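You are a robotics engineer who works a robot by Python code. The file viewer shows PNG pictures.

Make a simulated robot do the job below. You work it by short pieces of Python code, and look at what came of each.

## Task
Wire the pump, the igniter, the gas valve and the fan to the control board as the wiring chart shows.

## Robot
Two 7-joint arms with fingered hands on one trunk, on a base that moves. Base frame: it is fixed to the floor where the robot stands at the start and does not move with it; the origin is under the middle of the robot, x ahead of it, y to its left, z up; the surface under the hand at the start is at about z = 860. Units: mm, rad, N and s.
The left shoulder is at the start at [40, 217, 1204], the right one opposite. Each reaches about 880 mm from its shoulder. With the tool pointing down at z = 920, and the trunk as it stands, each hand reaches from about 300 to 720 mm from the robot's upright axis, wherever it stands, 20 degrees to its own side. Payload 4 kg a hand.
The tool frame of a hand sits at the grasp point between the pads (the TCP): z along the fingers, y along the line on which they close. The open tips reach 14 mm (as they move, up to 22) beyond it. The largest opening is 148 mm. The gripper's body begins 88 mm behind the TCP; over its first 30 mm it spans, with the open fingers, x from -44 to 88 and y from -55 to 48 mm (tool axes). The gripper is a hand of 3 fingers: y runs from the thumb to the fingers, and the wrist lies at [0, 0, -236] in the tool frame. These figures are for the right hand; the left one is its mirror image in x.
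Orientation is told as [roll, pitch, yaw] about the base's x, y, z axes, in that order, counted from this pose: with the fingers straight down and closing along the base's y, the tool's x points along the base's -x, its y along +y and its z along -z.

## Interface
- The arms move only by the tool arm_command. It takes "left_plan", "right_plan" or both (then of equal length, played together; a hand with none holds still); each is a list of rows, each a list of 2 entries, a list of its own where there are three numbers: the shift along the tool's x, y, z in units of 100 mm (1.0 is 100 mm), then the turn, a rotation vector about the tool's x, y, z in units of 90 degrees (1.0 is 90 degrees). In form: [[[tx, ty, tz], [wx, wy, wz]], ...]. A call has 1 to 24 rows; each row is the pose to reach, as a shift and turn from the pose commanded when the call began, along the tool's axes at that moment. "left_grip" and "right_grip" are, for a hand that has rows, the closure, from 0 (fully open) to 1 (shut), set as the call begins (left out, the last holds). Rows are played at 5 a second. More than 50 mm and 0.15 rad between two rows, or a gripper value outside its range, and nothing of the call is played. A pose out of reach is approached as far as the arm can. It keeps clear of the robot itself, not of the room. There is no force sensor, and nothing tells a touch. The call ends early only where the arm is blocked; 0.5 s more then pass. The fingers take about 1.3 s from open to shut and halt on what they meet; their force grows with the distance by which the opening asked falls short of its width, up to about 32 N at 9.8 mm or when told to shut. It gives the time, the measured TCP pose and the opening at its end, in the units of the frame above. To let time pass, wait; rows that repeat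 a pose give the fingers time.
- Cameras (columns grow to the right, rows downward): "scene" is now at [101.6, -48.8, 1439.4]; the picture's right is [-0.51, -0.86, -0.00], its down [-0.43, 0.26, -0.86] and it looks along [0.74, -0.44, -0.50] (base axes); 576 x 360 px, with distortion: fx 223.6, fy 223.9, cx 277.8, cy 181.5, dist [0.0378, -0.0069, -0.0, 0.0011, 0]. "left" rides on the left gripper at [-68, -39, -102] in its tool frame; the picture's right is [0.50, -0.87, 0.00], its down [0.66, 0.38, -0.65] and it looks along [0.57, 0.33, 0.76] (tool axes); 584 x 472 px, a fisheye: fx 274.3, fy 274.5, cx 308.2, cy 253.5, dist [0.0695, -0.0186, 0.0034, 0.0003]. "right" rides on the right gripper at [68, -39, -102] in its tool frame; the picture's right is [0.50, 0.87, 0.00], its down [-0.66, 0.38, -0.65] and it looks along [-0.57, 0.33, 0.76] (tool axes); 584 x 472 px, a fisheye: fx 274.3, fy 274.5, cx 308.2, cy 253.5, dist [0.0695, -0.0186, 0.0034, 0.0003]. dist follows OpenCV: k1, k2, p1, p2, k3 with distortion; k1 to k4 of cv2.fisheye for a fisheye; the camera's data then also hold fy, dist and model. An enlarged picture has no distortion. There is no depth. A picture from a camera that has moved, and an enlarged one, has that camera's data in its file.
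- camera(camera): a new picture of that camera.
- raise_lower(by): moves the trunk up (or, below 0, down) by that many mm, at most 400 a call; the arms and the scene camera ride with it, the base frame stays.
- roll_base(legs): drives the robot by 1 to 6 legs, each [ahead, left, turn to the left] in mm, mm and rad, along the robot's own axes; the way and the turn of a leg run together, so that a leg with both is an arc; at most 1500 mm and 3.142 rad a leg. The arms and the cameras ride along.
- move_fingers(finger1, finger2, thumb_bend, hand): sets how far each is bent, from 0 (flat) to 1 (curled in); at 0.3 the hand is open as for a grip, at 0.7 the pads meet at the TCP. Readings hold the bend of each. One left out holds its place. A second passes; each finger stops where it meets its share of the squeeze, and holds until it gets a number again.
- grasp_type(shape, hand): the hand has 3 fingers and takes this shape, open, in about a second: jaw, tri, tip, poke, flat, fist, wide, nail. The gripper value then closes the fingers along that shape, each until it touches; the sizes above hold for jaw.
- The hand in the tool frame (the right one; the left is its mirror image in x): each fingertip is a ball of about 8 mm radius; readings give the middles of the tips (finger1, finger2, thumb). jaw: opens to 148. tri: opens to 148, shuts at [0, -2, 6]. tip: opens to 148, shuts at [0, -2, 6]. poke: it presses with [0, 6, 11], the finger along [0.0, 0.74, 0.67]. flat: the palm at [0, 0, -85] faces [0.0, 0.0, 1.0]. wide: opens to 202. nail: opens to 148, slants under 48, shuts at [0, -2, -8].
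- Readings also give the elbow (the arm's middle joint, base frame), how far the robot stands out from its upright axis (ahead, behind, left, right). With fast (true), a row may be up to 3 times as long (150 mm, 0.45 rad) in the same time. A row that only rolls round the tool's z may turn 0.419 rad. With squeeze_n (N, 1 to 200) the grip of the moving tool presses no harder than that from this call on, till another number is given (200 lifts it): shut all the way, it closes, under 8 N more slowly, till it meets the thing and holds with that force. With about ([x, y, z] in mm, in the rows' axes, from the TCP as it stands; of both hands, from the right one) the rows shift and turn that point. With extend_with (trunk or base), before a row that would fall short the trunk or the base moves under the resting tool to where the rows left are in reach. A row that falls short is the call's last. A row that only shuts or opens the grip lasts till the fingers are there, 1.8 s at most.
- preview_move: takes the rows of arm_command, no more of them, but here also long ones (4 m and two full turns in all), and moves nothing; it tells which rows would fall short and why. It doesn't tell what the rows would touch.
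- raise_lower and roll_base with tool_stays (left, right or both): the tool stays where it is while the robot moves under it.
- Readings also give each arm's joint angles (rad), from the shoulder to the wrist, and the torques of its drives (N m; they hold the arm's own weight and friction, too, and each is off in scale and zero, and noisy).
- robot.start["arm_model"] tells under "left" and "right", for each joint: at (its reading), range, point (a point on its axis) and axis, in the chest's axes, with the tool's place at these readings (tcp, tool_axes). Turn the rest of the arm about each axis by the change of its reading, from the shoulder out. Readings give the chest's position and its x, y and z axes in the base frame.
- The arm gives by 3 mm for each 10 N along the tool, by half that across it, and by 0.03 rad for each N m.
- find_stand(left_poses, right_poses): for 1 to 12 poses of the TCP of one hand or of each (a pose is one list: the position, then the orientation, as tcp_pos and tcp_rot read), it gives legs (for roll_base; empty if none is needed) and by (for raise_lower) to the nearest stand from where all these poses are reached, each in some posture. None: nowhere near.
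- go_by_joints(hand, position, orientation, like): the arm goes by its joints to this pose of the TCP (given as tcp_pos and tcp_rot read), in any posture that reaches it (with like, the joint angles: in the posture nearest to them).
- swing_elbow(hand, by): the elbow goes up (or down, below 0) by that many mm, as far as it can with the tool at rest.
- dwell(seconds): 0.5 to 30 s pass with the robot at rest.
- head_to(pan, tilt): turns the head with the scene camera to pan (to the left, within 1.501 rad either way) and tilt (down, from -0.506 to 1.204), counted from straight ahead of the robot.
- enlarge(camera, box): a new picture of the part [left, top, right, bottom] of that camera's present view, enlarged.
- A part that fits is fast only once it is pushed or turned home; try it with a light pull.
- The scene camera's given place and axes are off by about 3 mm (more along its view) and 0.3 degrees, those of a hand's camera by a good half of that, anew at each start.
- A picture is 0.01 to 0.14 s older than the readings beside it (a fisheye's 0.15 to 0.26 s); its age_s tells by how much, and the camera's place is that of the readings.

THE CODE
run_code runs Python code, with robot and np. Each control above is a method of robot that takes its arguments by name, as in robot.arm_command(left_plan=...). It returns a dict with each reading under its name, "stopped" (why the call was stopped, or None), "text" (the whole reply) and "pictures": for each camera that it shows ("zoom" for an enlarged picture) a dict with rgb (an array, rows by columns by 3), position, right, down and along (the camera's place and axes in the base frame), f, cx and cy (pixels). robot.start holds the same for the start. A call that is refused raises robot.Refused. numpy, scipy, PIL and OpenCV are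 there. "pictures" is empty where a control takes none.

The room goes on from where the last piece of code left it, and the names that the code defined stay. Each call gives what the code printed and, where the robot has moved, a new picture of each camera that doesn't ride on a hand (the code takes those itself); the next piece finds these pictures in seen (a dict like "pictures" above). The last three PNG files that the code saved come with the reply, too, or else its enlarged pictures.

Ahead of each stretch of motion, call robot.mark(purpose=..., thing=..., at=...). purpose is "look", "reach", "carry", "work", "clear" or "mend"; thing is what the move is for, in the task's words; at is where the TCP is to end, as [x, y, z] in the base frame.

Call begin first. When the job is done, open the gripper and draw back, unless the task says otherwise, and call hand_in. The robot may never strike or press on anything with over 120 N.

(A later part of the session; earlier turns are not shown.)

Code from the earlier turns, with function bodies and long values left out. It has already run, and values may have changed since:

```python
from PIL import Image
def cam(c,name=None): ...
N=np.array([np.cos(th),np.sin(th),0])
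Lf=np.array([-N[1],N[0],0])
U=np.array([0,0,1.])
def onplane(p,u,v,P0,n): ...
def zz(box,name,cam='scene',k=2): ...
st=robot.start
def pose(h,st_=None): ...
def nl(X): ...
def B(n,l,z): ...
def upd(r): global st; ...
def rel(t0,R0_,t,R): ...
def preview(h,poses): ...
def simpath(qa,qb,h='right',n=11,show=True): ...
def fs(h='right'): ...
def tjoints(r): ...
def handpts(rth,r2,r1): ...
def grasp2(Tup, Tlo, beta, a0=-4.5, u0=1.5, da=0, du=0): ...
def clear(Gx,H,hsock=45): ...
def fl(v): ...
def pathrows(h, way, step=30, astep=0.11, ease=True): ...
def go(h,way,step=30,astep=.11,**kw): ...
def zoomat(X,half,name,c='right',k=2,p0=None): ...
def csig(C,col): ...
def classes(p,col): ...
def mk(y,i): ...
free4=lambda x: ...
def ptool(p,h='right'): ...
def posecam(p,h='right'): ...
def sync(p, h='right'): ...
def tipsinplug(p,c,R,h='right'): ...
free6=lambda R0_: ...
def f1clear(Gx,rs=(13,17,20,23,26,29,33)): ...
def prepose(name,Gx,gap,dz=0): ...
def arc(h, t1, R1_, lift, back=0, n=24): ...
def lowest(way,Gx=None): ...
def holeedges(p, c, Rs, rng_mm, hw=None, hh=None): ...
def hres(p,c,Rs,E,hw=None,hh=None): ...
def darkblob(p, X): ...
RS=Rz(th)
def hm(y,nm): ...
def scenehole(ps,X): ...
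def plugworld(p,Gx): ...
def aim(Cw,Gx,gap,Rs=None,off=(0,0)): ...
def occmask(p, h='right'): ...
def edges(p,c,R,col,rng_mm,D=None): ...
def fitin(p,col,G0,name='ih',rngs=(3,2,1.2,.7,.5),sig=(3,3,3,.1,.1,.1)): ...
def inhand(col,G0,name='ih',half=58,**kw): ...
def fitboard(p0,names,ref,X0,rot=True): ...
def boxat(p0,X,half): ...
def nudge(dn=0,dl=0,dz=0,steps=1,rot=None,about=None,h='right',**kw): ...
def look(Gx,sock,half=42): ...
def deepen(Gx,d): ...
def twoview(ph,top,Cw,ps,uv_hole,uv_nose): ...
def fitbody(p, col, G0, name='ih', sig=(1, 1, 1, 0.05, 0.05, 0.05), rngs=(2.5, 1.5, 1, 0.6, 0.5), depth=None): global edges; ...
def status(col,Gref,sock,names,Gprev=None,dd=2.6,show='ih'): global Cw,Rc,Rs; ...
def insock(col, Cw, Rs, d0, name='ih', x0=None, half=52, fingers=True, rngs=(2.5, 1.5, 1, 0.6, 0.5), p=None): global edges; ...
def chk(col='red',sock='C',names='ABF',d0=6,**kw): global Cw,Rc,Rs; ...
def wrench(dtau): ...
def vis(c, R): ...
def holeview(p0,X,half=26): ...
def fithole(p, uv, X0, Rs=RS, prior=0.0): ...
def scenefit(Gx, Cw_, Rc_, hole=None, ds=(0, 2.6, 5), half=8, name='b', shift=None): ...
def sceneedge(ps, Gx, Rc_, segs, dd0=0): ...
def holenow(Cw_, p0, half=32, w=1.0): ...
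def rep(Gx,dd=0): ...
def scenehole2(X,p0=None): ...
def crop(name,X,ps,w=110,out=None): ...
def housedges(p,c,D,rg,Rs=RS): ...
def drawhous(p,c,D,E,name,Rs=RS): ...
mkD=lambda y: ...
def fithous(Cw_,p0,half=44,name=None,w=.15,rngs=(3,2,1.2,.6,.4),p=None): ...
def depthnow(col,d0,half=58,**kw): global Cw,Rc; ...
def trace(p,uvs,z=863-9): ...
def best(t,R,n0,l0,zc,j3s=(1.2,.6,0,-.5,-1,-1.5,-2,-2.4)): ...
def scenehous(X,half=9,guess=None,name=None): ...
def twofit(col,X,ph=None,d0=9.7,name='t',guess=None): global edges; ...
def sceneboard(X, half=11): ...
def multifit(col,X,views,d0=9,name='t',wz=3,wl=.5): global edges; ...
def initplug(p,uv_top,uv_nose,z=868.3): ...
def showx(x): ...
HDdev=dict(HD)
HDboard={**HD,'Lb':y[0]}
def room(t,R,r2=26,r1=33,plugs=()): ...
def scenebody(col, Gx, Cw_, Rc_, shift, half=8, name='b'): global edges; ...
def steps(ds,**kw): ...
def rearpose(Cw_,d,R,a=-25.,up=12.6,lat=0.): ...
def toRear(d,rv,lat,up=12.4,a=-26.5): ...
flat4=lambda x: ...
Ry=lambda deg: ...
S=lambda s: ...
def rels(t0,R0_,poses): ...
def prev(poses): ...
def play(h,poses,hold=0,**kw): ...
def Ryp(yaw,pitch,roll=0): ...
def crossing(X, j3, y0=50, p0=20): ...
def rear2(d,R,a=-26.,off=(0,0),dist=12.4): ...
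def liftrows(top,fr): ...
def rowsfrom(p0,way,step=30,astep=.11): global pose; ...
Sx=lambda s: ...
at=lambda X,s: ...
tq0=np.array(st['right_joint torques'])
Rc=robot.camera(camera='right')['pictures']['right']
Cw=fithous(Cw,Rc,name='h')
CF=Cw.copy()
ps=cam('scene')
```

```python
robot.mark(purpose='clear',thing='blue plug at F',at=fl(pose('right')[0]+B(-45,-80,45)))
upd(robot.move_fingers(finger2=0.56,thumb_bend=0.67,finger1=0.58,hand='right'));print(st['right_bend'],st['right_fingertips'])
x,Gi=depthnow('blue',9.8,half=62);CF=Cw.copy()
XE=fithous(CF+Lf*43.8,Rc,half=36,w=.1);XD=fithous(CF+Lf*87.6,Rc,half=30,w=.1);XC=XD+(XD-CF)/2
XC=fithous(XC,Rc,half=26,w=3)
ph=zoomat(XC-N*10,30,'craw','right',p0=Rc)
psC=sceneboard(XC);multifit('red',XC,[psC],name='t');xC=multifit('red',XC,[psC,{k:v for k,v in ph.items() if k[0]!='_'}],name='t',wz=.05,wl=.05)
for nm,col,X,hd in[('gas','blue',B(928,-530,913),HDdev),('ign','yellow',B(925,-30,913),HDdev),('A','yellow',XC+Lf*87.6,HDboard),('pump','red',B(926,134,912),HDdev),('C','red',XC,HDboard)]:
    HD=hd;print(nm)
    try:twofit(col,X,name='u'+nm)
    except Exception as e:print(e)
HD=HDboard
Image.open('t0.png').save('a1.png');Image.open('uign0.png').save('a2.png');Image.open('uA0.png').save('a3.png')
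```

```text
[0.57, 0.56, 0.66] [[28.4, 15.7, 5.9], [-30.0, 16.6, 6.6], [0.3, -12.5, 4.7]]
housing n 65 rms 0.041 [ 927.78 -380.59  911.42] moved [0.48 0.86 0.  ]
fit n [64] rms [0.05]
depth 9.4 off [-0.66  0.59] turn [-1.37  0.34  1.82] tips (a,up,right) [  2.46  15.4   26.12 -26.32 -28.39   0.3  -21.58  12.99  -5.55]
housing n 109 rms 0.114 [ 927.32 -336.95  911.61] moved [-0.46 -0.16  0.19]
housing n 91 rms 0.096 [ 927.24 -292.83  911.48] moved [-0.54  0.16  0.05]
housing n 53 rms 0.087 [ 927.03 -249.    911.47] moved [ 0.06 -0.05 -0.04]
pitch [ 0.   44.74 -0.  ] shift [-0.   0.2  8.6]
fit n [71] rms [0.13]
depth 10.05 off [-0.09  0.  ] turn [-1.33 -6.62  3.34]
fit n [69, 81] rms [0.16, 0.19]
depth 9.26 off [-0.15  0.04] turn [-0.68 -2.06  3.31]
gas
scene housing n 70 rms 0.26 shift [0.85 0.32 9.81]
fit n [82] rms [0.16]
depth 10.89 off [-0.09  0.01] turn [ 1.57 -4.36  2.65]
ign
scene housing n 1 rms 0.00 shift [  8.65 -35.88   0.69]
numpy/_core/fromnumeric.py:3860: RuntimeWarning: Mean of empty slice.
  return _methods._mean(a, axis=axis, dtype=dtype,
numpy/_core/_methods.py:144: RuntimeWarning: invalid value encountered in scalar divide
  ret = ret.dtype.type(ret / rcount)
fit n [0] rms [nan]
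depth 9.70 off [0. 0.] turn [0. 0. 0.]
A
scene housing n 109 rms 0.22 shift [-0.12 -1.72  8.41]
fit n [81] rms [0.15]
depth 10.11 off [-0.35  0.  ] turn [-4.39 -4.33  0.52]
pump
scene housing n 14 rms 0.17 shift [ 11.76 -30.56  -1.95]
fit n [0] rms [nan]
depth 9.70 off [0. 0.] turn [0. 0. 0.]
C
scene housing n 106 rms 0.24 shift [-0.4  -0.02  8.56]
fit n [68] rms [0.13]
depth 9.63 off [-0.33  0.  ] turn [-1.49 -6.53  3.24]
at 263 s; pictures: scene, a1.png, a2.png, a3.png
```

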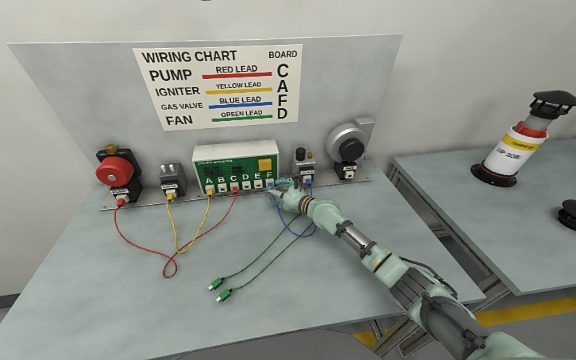

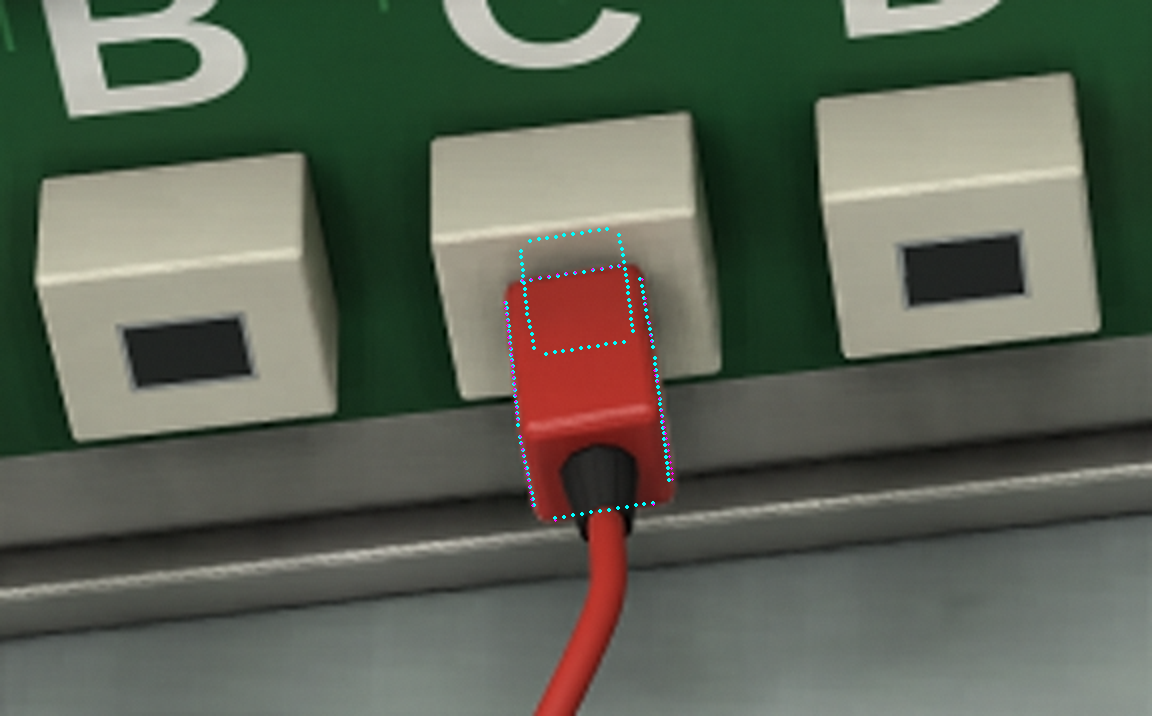

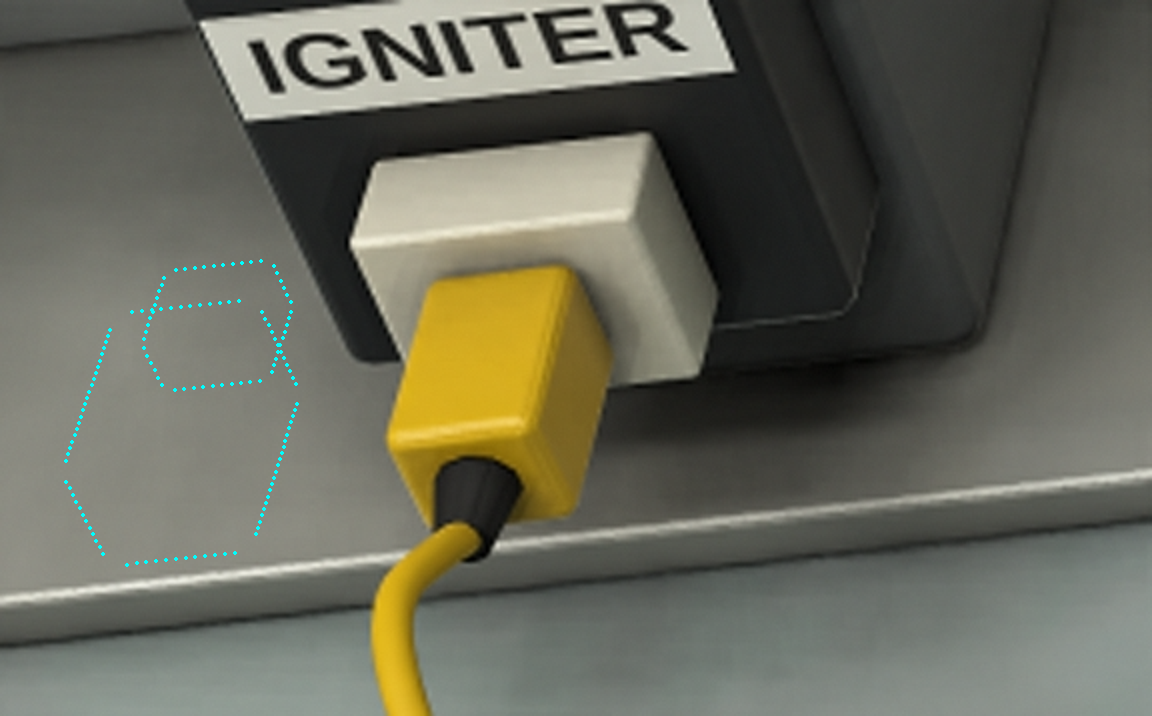

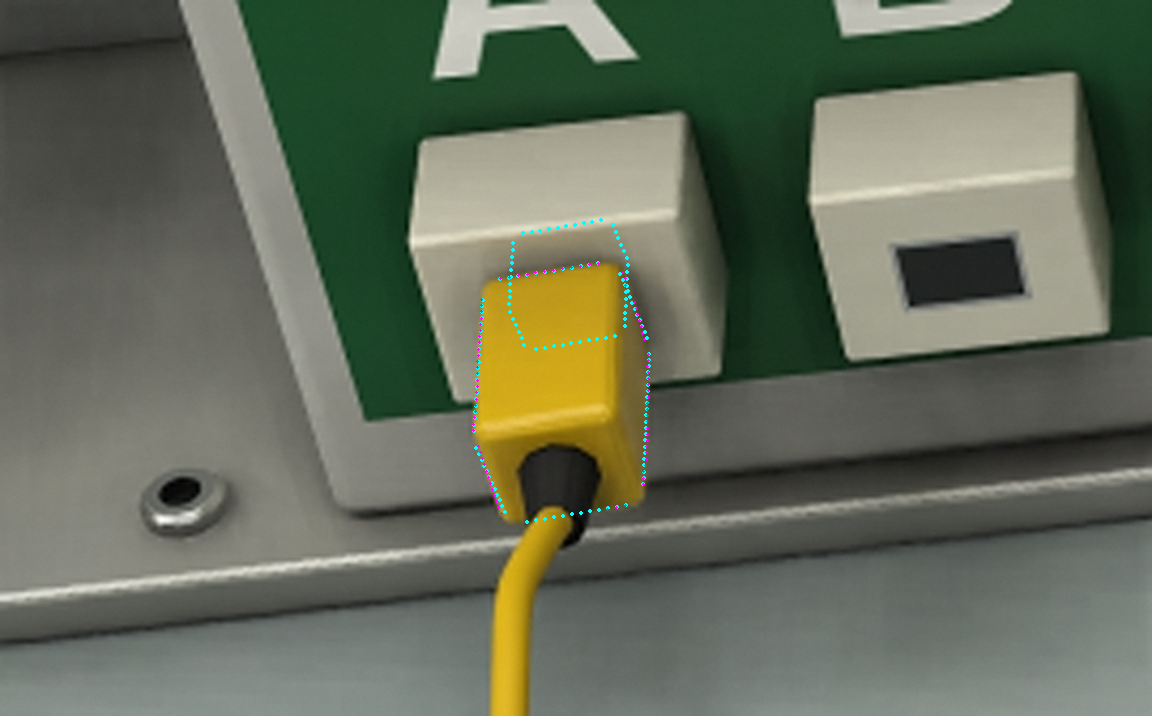

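```python
XA=fithous(XC+Lf*87.6,Rc,half=18,w=3)
ph=zoomat(XA-N*10,20,'a1','right',p0=Rc);HD=HDboard
xA=twofit('yellow',XA,ph=ph,name='t')
HD=HDdev
ps=cam('scene')
for nm,col,uv_ in[('ign','yellow',(170.3,193.5)),('pump','red',(121.5,198.5))]:
    X=onplane(ps,*uv_,B(926,0,0),N);print(nm,nl(X))
    twofit(col,X+U*9,name='u'+nm)
HD=HDboard
Image.open('a1.png').save('b1.png');Image.open('uign0.png').save('b2.png');Image.open('upump0.png').save('b3.png')
```

```text
housing n 61 rms 0.064 [ 926.64 -161.29  911.44] moved [-0.39  0.11 -0.03]
scene housing n 109 rms 0.21 shift [-0.32 -1.57  8.24]
fit n [82, 79] rms [0.23, 0.15]
depth 9.53 off [-0.54  0.25] turn [-2.13 -0.75  0.67]
ign [926.   -22.34 910.48]
scene housing n 68 rms 0.20 shift [ 2.81  1.95 13.12]
fit n [81] rms [0.14]
depth 10.17 off [-0.01  0.01] turn [-4.46 -3.67 -1.76]
pump [926.   137.67 911.05]
scene housing n 68 rms 0.20 shift [ 3.63  0.69 13.57]
fit n [80] rms [0.15]
depth 9.92 off [-0.14  0.01] turn [-2.96 -2.94  1.32]
at 263 s; pictures: b1.png, b2.png, b3.png
```

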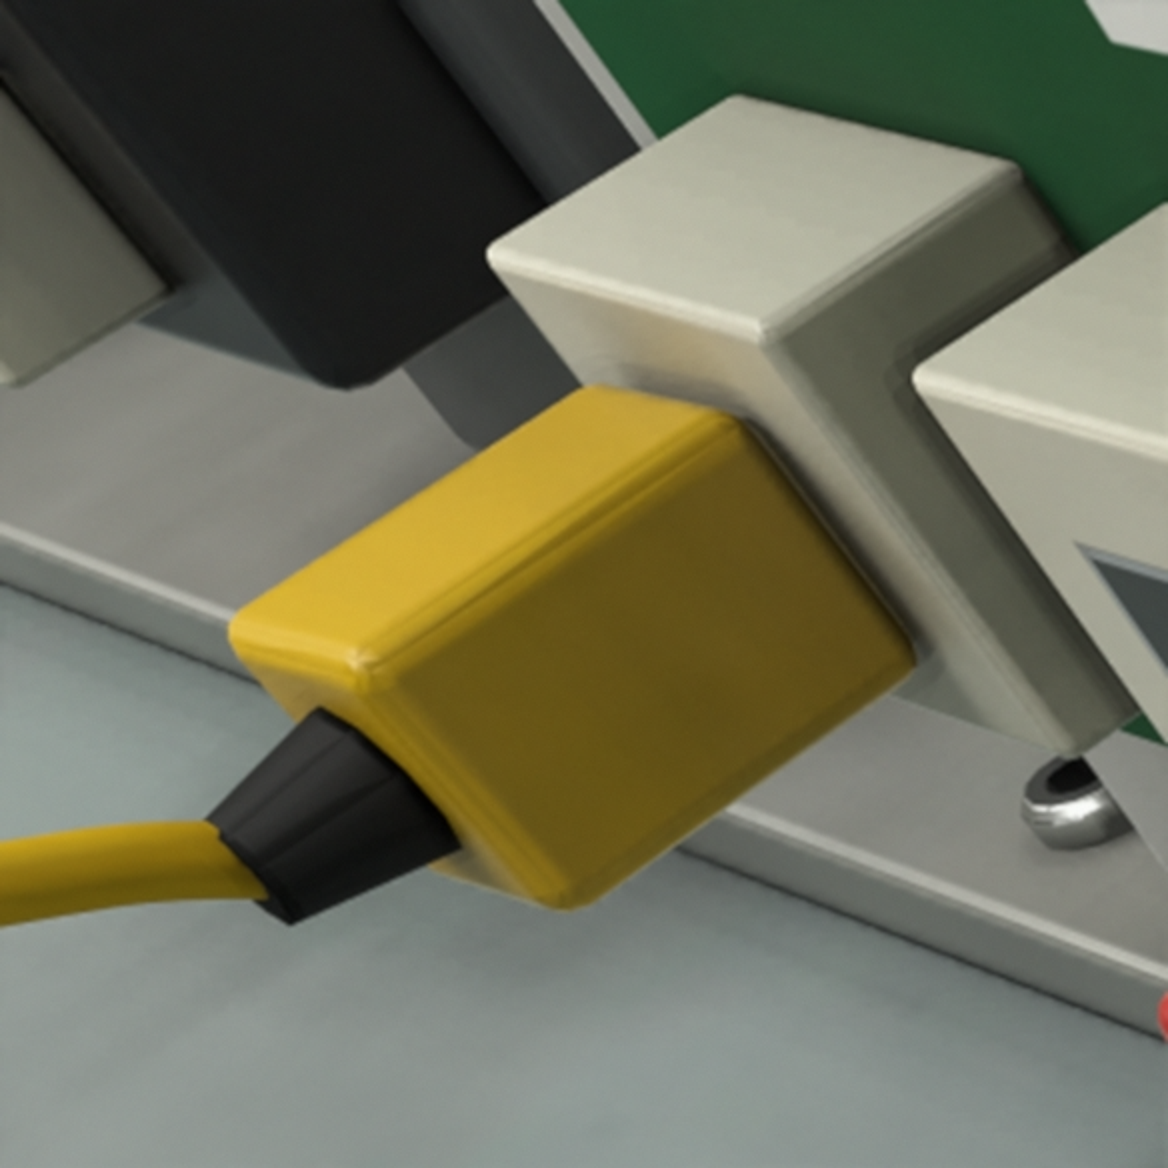

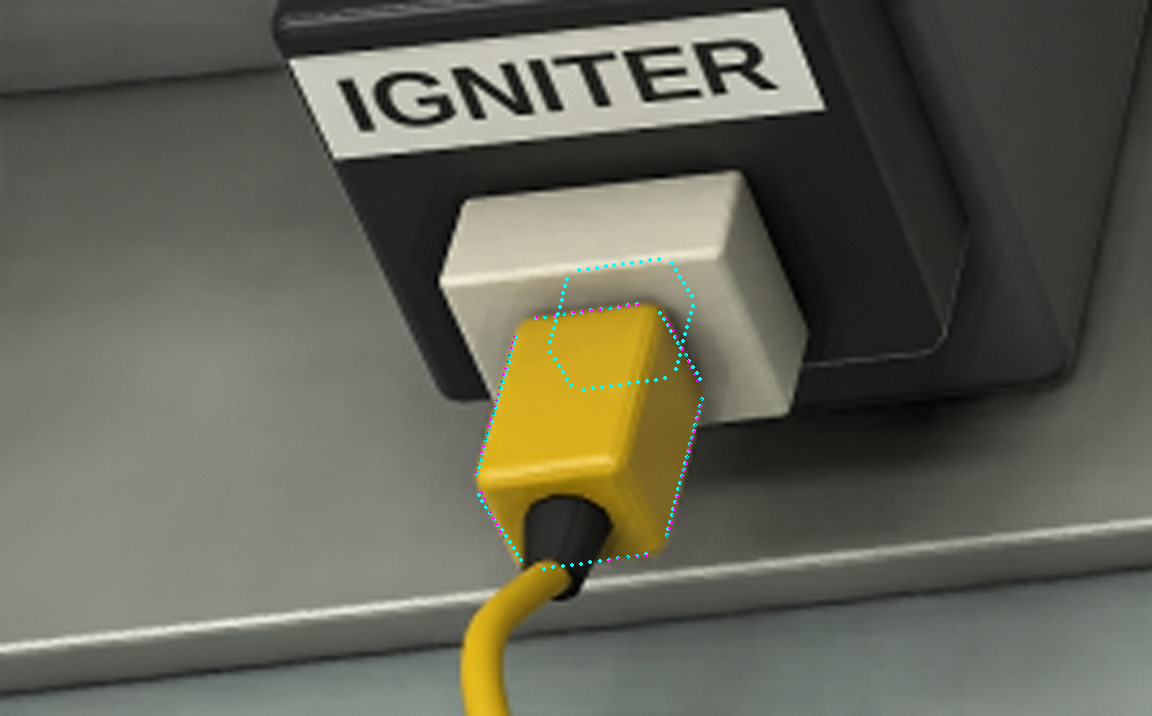

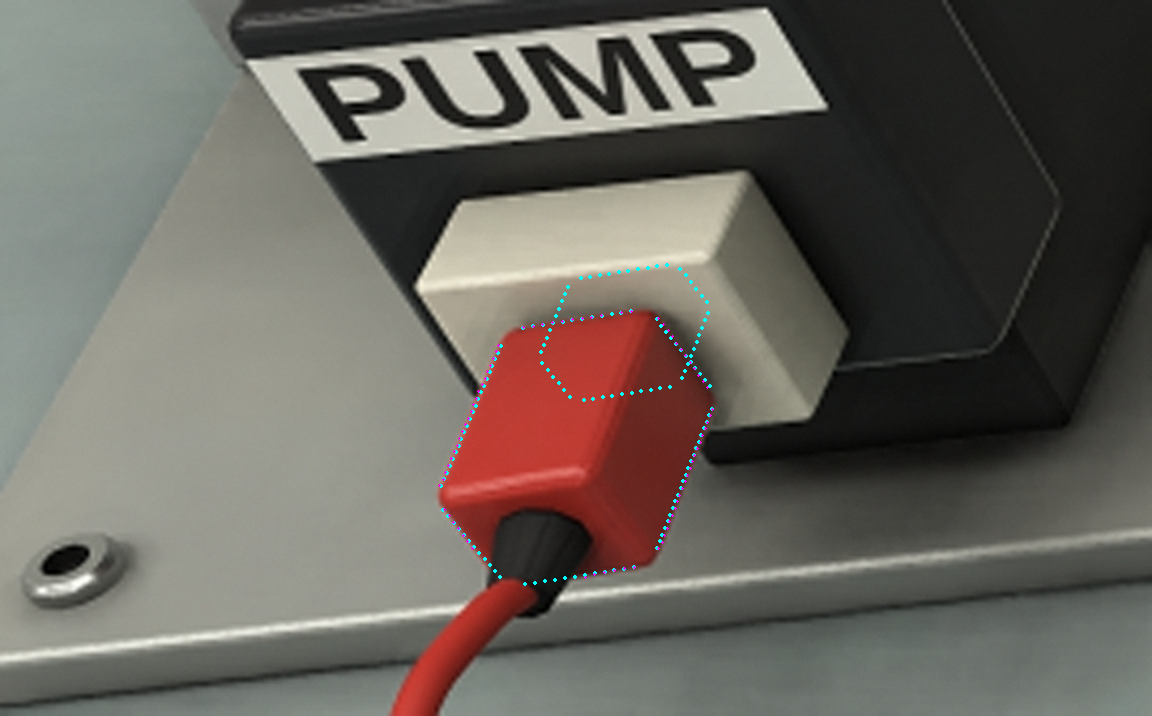

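```python
sync(Rc);t,R=pose('right');Cw=XC.copy()
t1=rear2(9.2,R,a=-26.5,off=(-1.2,0),dist=11);print(nl(t1-t))
way=[t+B(-4,-3,3),t+B(-12,-20,12),t+B(-26,-42,30),t+B(-42,-40,52),t+B(-48,0,62),t1+B(-42,-80,58),t1+B(-28,-48,36),t1+B(-16,-36,12),t1+B(-8,-20,3),t1+B(-3,-7,.5),t1]
H=handpts(11,34.5,33)
for w in way:
    print(nl(w).round(),'lowest',round(min((w+R@c)[2]-r for k,(c,r) in H.items())),end=' ');room(w,R,r2=34.5,plugs=(-380,))
print({k:(nl(t1+R@c).round().tolist(),r) for k,(c,r) in H.items()})
pa=zz([225,170,335,250],'a','scene')
rows=[(w,R) for w in way];prev(rows)
```

```text
[ -9.1  132.05   2.27]
[ 889. -391.  921.] lowest 869 {'bench': (8.2, 'f2'), 'face': (18.7, 'f1'), 'housings': (40.4, 'th'), 'plug-380': (-0.8, 'th')}
[ 881. -408.  930.] lowest 878 {'bench': (17.2, 'f2'), 'face': (26.7, 'f1'), 'housings': (58.6, 'th'), 'plug-380': (10.1, 'f2')}
[ 867. -430.  948.] lowest 896 {'bench': (35.2, 'f2'), 'face': (40.7, 'f1'), 'housings': (87.5, 'th'), 'plug-380': (31.7, 'f2')}
[ 851. -428.  970.] lowest 918 {'bench': (57.2, 'f2'), 'face': (56.7, 'f1'), 'housings': (101.3, 'f2'), 'plug-380': (40.7, 'f2')}
[ 845. -388.  980.] lowest 928 {'bench': (67.2, 'f2'), 'face': (62.7, 'f1'), 'housings': (87.4, 'f2'), 'plug-380': (35.5, 'f2')}
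[ 842. -336.  978.] lowest 927 {'bench': (65.5, 'f2'), 'face': (65.8, 'f1'), 'housings': (79.3, 'f1'), 'plug-380': (53.1, 'f2')}
[ 856. -304.  956.] lowest 905 {'bench': (43.5, 'f2'), 'face': (51.8, 'f1'), 'housings': (53.8, 'f1'), 'plug-380': (55.7, 'f1')}
[ 868. -292.  932.] lowest 881 {'bench': (19.5, 'f2'), 'face': (39.8, 'f1'), 'housings': (30.3, 'f1'), 'plug-380': (37.8, 'f1')}
[ 876. -276.  923.] lowest 872 {'bench': (10.5, 'f2'), 'face': (31.8, 'f1'), 'housings': (19.2, 'f1'), 'plug-380': (37.4, 'f1')}
[ 881. -263.  921.] lowest 869 {'bench': (8.0, 'f2'), 'face': (26.8, 'f1'), 'housings': (13.6, 'f1'), 'plug-380': (37.5, 'body60')}
[ 884. -256.  920.] lowest 869 {'bench': (7.5, 'f2'), 'face': (23.8, 'f1'), 'housings': (10.8, 'f1'), 'plug-380': (38.6, 'body60')}
{'thbase': ([796.0, -287.0, 965.0], 13), 'thpip': ([837.0, -251.0, 956.0], 10.5), 'thdip': ([862.0, -249.0, 940.0], 9.5), 'thtip': ([885.0, -245.0, 926.0], 8), 'f2base': ([798.0, -312.0, 910.0], 13), 'f2pip': ([832.0, -282.0, 879.0], 10.5), 'f2dip': ([859.0, -264.0, 880.0], 9.5), 'f2tip': ([879.0, -252.0, 886.0], 8), 'f1base': ([830.0, -337.0, 955.0], 13), 'f1pip': ([882.0, -321.0, 949.0], 10.5), 'f1dip': ([900.0, -297.0, 939.0], 9.5), 'f1tip': ([909.0, -276.0, 930.0], 8), 'body0': ([842.0, -328.0, 980.0], 0), 'body30': ([848.0, -344.0, 957.0], 0), 'body60': ([845.0, -351.0, 931.0], 0), 'body90': ([831.0, -340.0, 911.0], 0), 'body120': ([817.0, -329.0, 892.0], 0), 'body150': ([801.0, -308.0, 891.0], 0), 'body180': ([792.0, -288.0, 908.0], 0), 'body210': ([783.0, -269.0, 925.0], 0), 'body240': ([786.0, -262.0, 951.0], 0), 'body270': ([797.0, -268.0, 975.0], 0), 'body300': ([813.0, -284.0, 990.0], 0), 'body330': ([830.0, -306.0, 992.0], 0), 'cam': ([827.0, -315.0, 1019.0], 24)}
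every row is in reach
at 263 s; pictures: scene, a.png
```

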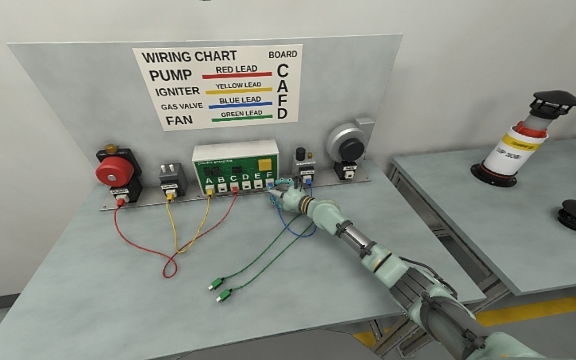

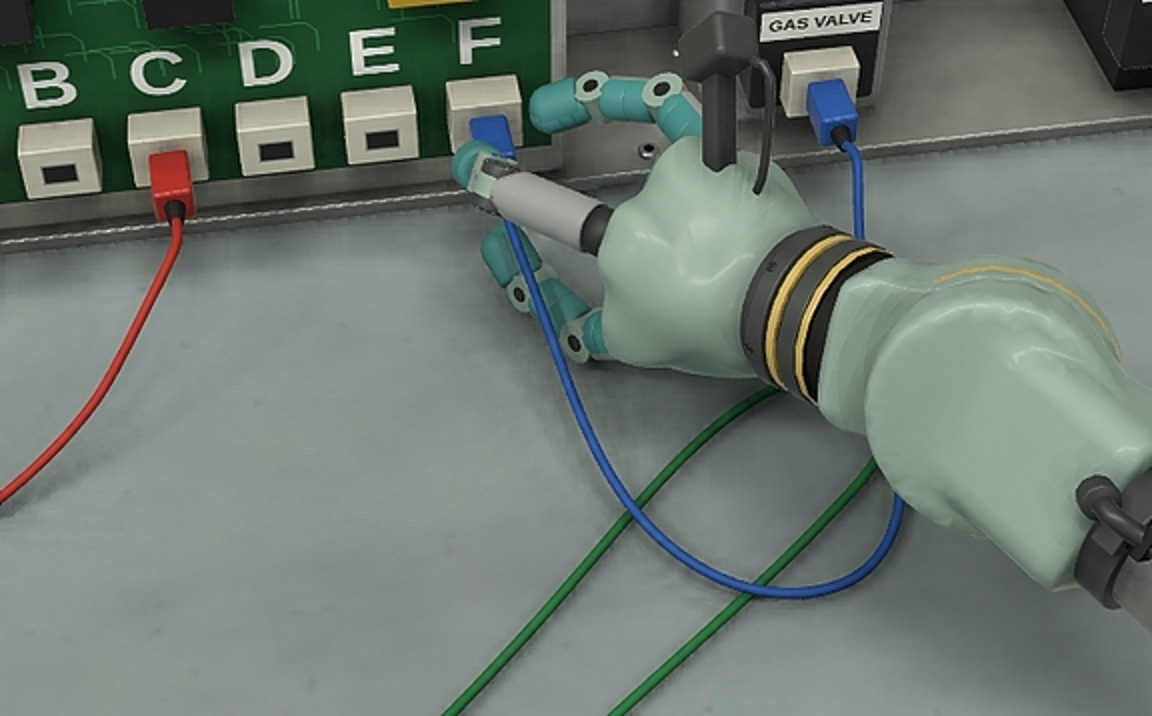

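```python
way=[t+B(-4,-3,2.5),t+B(-8,-20,5),t+B(-16,-38,15),t+B(-34,-42,42),t+B(-46,-12,62),t+B(-50,30,64),t1+B(-38,-66,54),t1+B(-26,-44,32),t1+B(-15,-32,11),t1+B(-7,-17,3),t1+B(-2.5,-6,.5),t1]
rows=[(w,R) for w in way]
if prev(rows):
    robot.mark(purpose='reach',thing='rear of the red plug in C (1 mm short of home)',at=fl(t1))
    play('right',rows)
    x,Gi=depthnow('red',9.2,half=70)
```

```text
every row is in reach
t 266.2 at [ 880.22 -253.84  922.4 ] err [-3.83  2.02  1.98] rot err deg [-0.02  0.12 -0.06] q [ 0.57  0.05 -0.58  1.26  0.72 -0.46  2.12] elbow z 968.3
housing n 59 rms 0.020 [ 926.69 -247.14  911.48] moved [-0.34  1.86  0.01]
fit n [63] rms [0.06]
depth 8.3 off [-0.67  0.61] turn [-1.67 -0.38  4.07] tips (a,up,right) [ -8.02  19.94  23.41 -36.28 -23.35  -3.77 -29.48  18.81 -11.22]
at 266 s; pictures: scene, h.png, araw.png, a0.png
```

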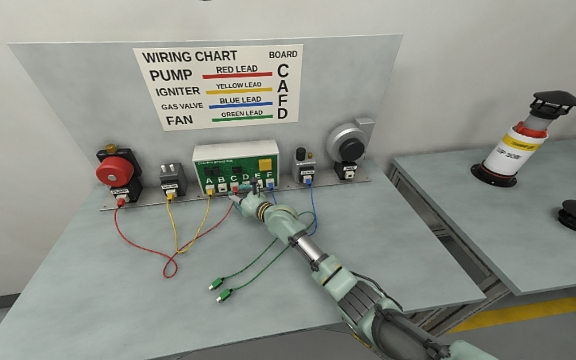

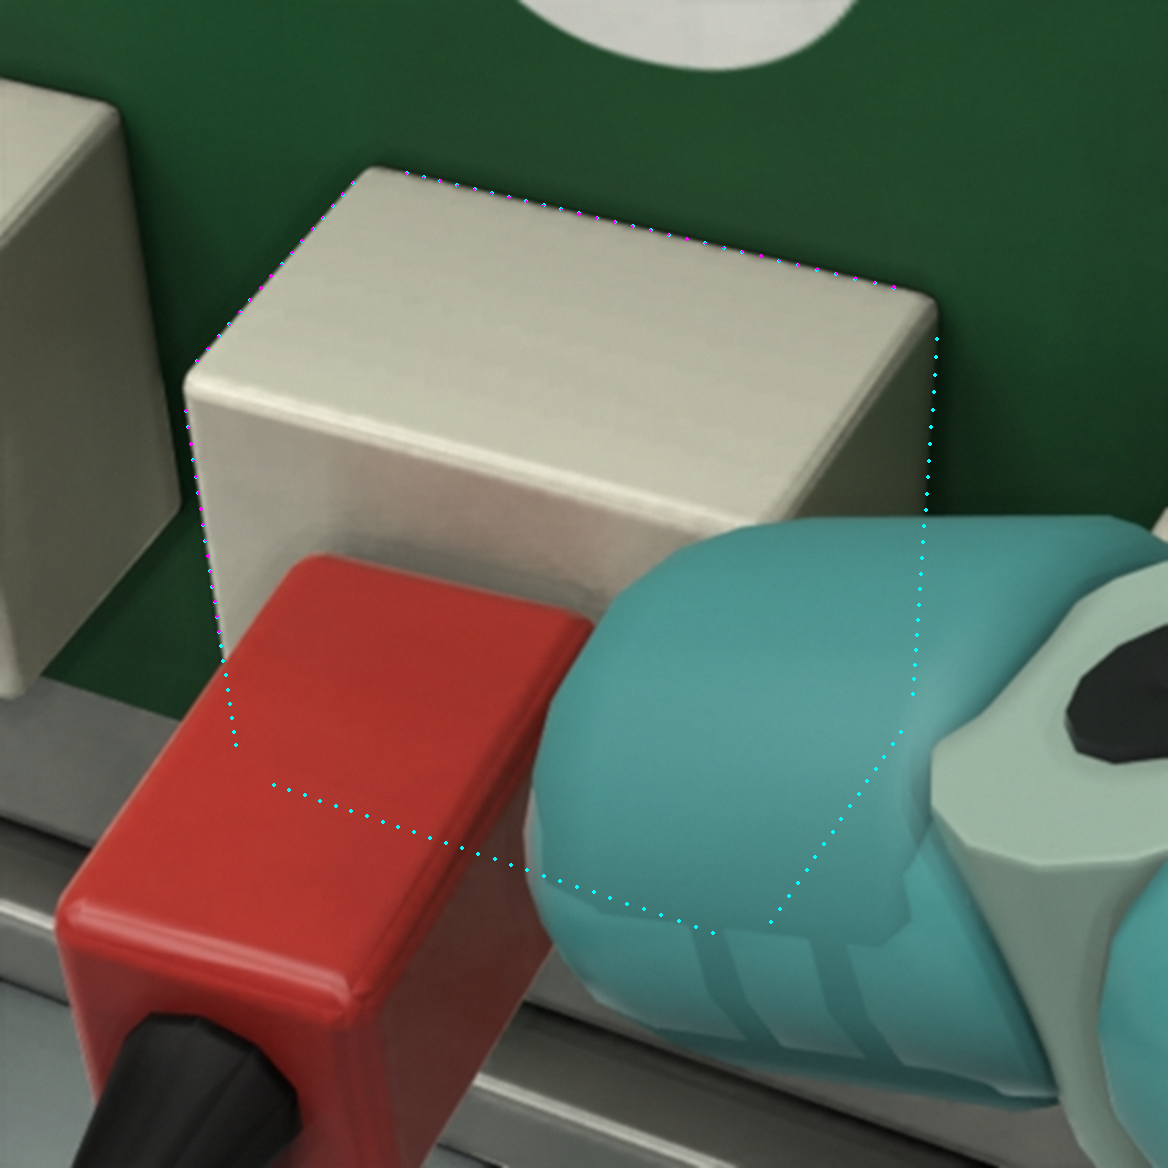

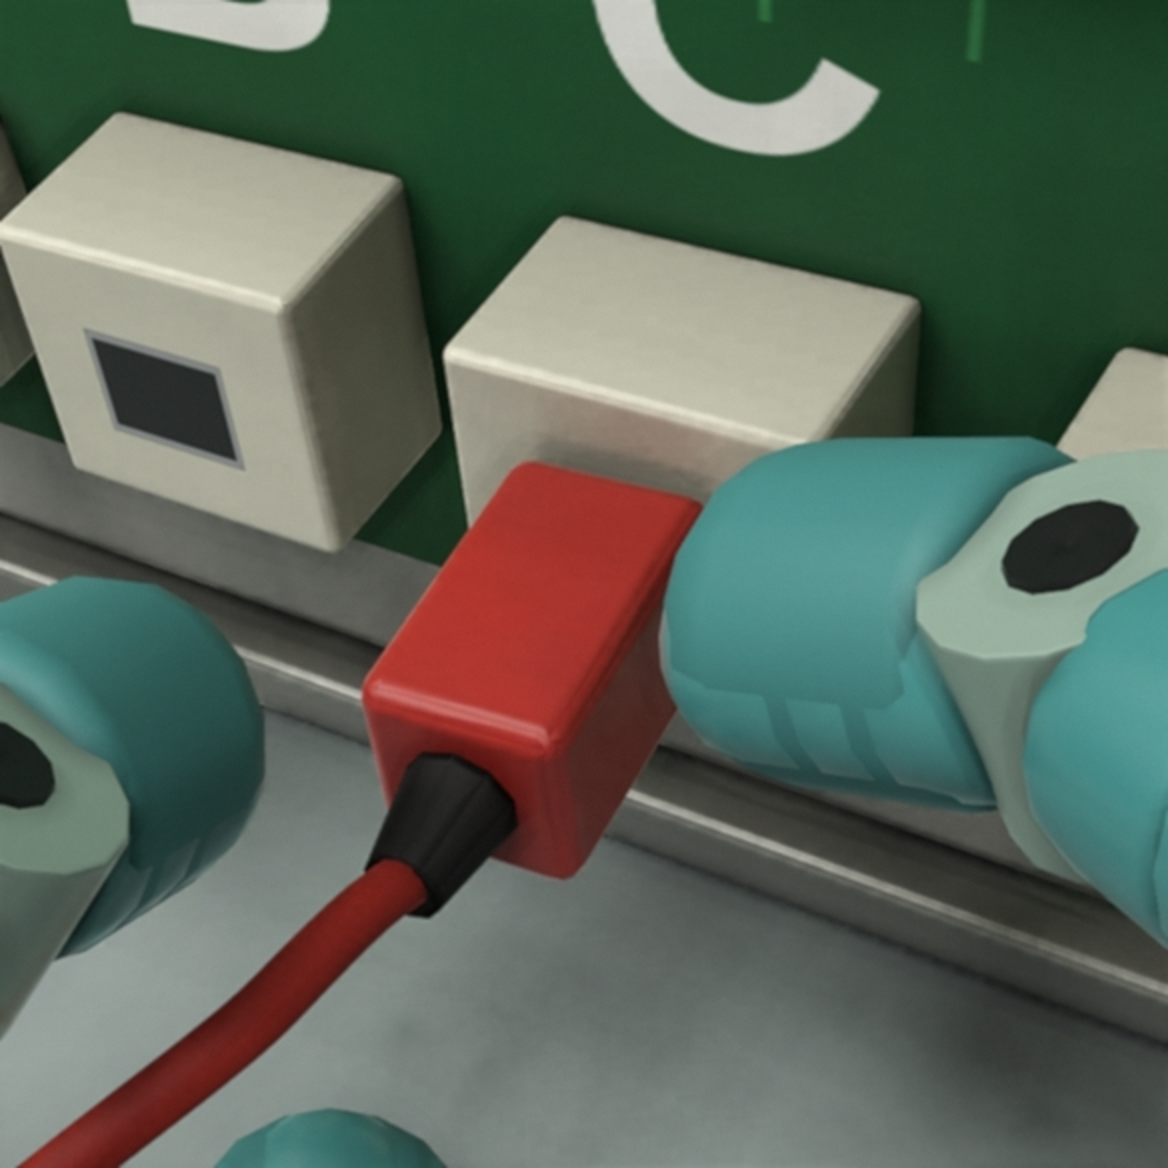

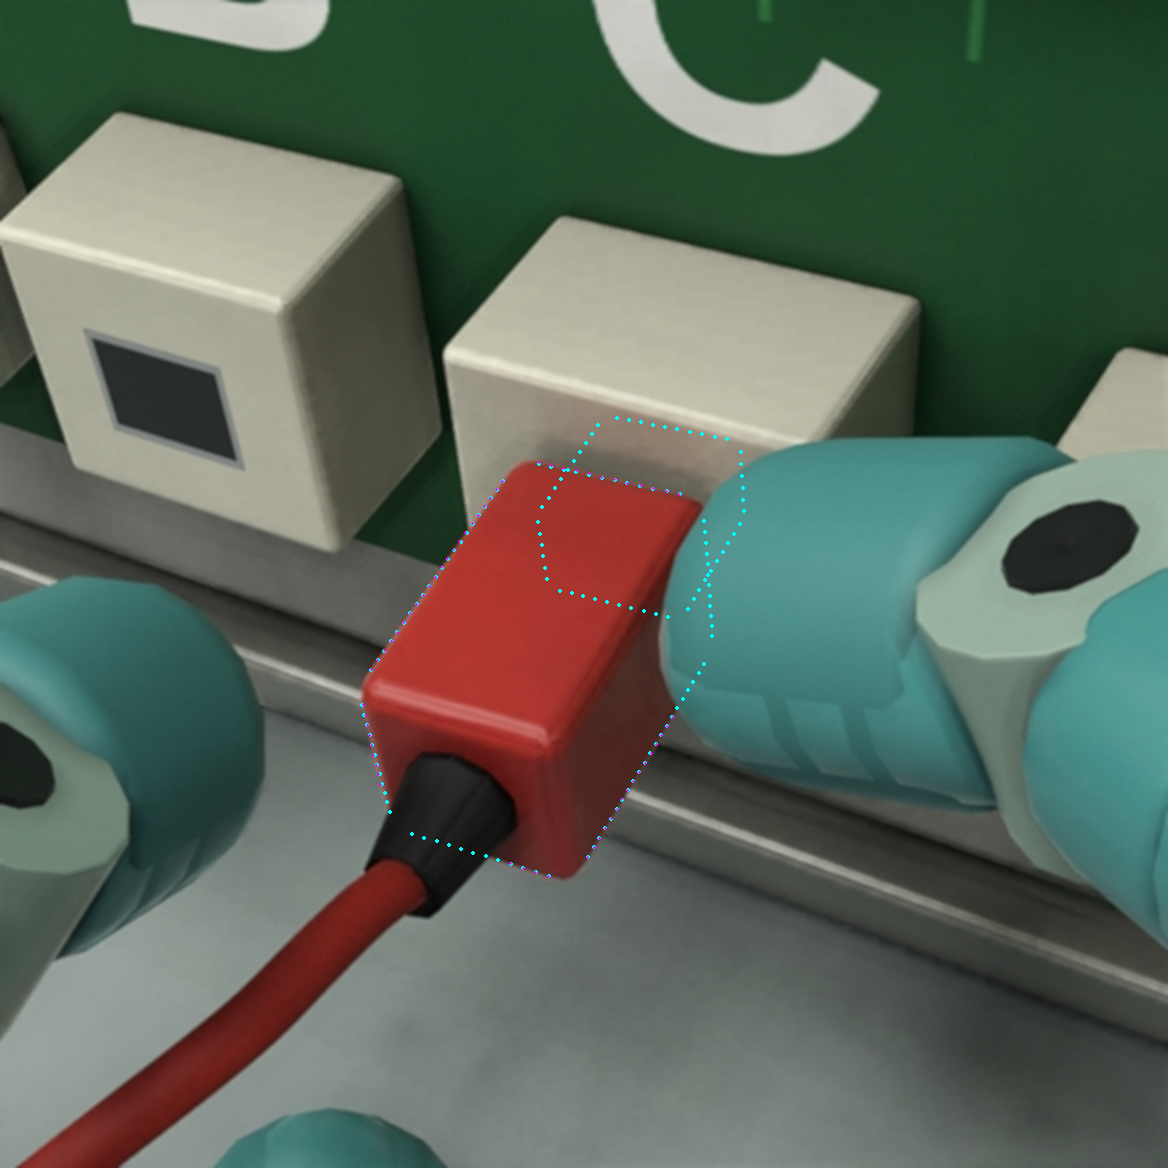

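```python
sync(Rc);t,R=pose('right');t1=rear2(9.0,R,a=-24.5,off=(-1.6,0),dist=11);d_=nl(t1-t);print(d_)
steps([tuple(d_*.6),tuple(d_)])
upd(robot.move_fingers(finger2=0.675,thumb_bend=0.712,hand='right'));print(st['right_bend'],st['right_fingertips'])
tq0=np.array(st['right_joint torques'])
x,Gi=depthnow('red',9,half=70)
```

```text
[ 4.38 -1.64 -2.2 ]
t 267.2 at [ 885.5  -257.06  918.5 ] err [-0.02 -2.66 -1.93] rot err deg [-0.01  0.05 -0.05] q [ 0.59  0.07 -0.6   1.22  0.75 -0.43  2.1 ] elbow z 970.3
[0.57, 0.67, 0.7] [[28.4, 15.7, 5.9], [-11.4, 7.5, 5.9], [0.3, -7.1, 5.2]]
housing n 54 rms 0.020 [ 927.06 -248.43  911.34] moved [ 0.37 -1.29 -0.14]
fit n [64] rms [0.05]
depth 8.2 off [-0.97  0.64] turn [-1.43 -0.66  6.23] tips (a,up,right) [ -4.11  17.24  24.94 -25.43  -6.41  -0.3  -23.92  11.69  -4.84]
at 269 s; pictures: scene, h.png, araw.png, a0.png
```

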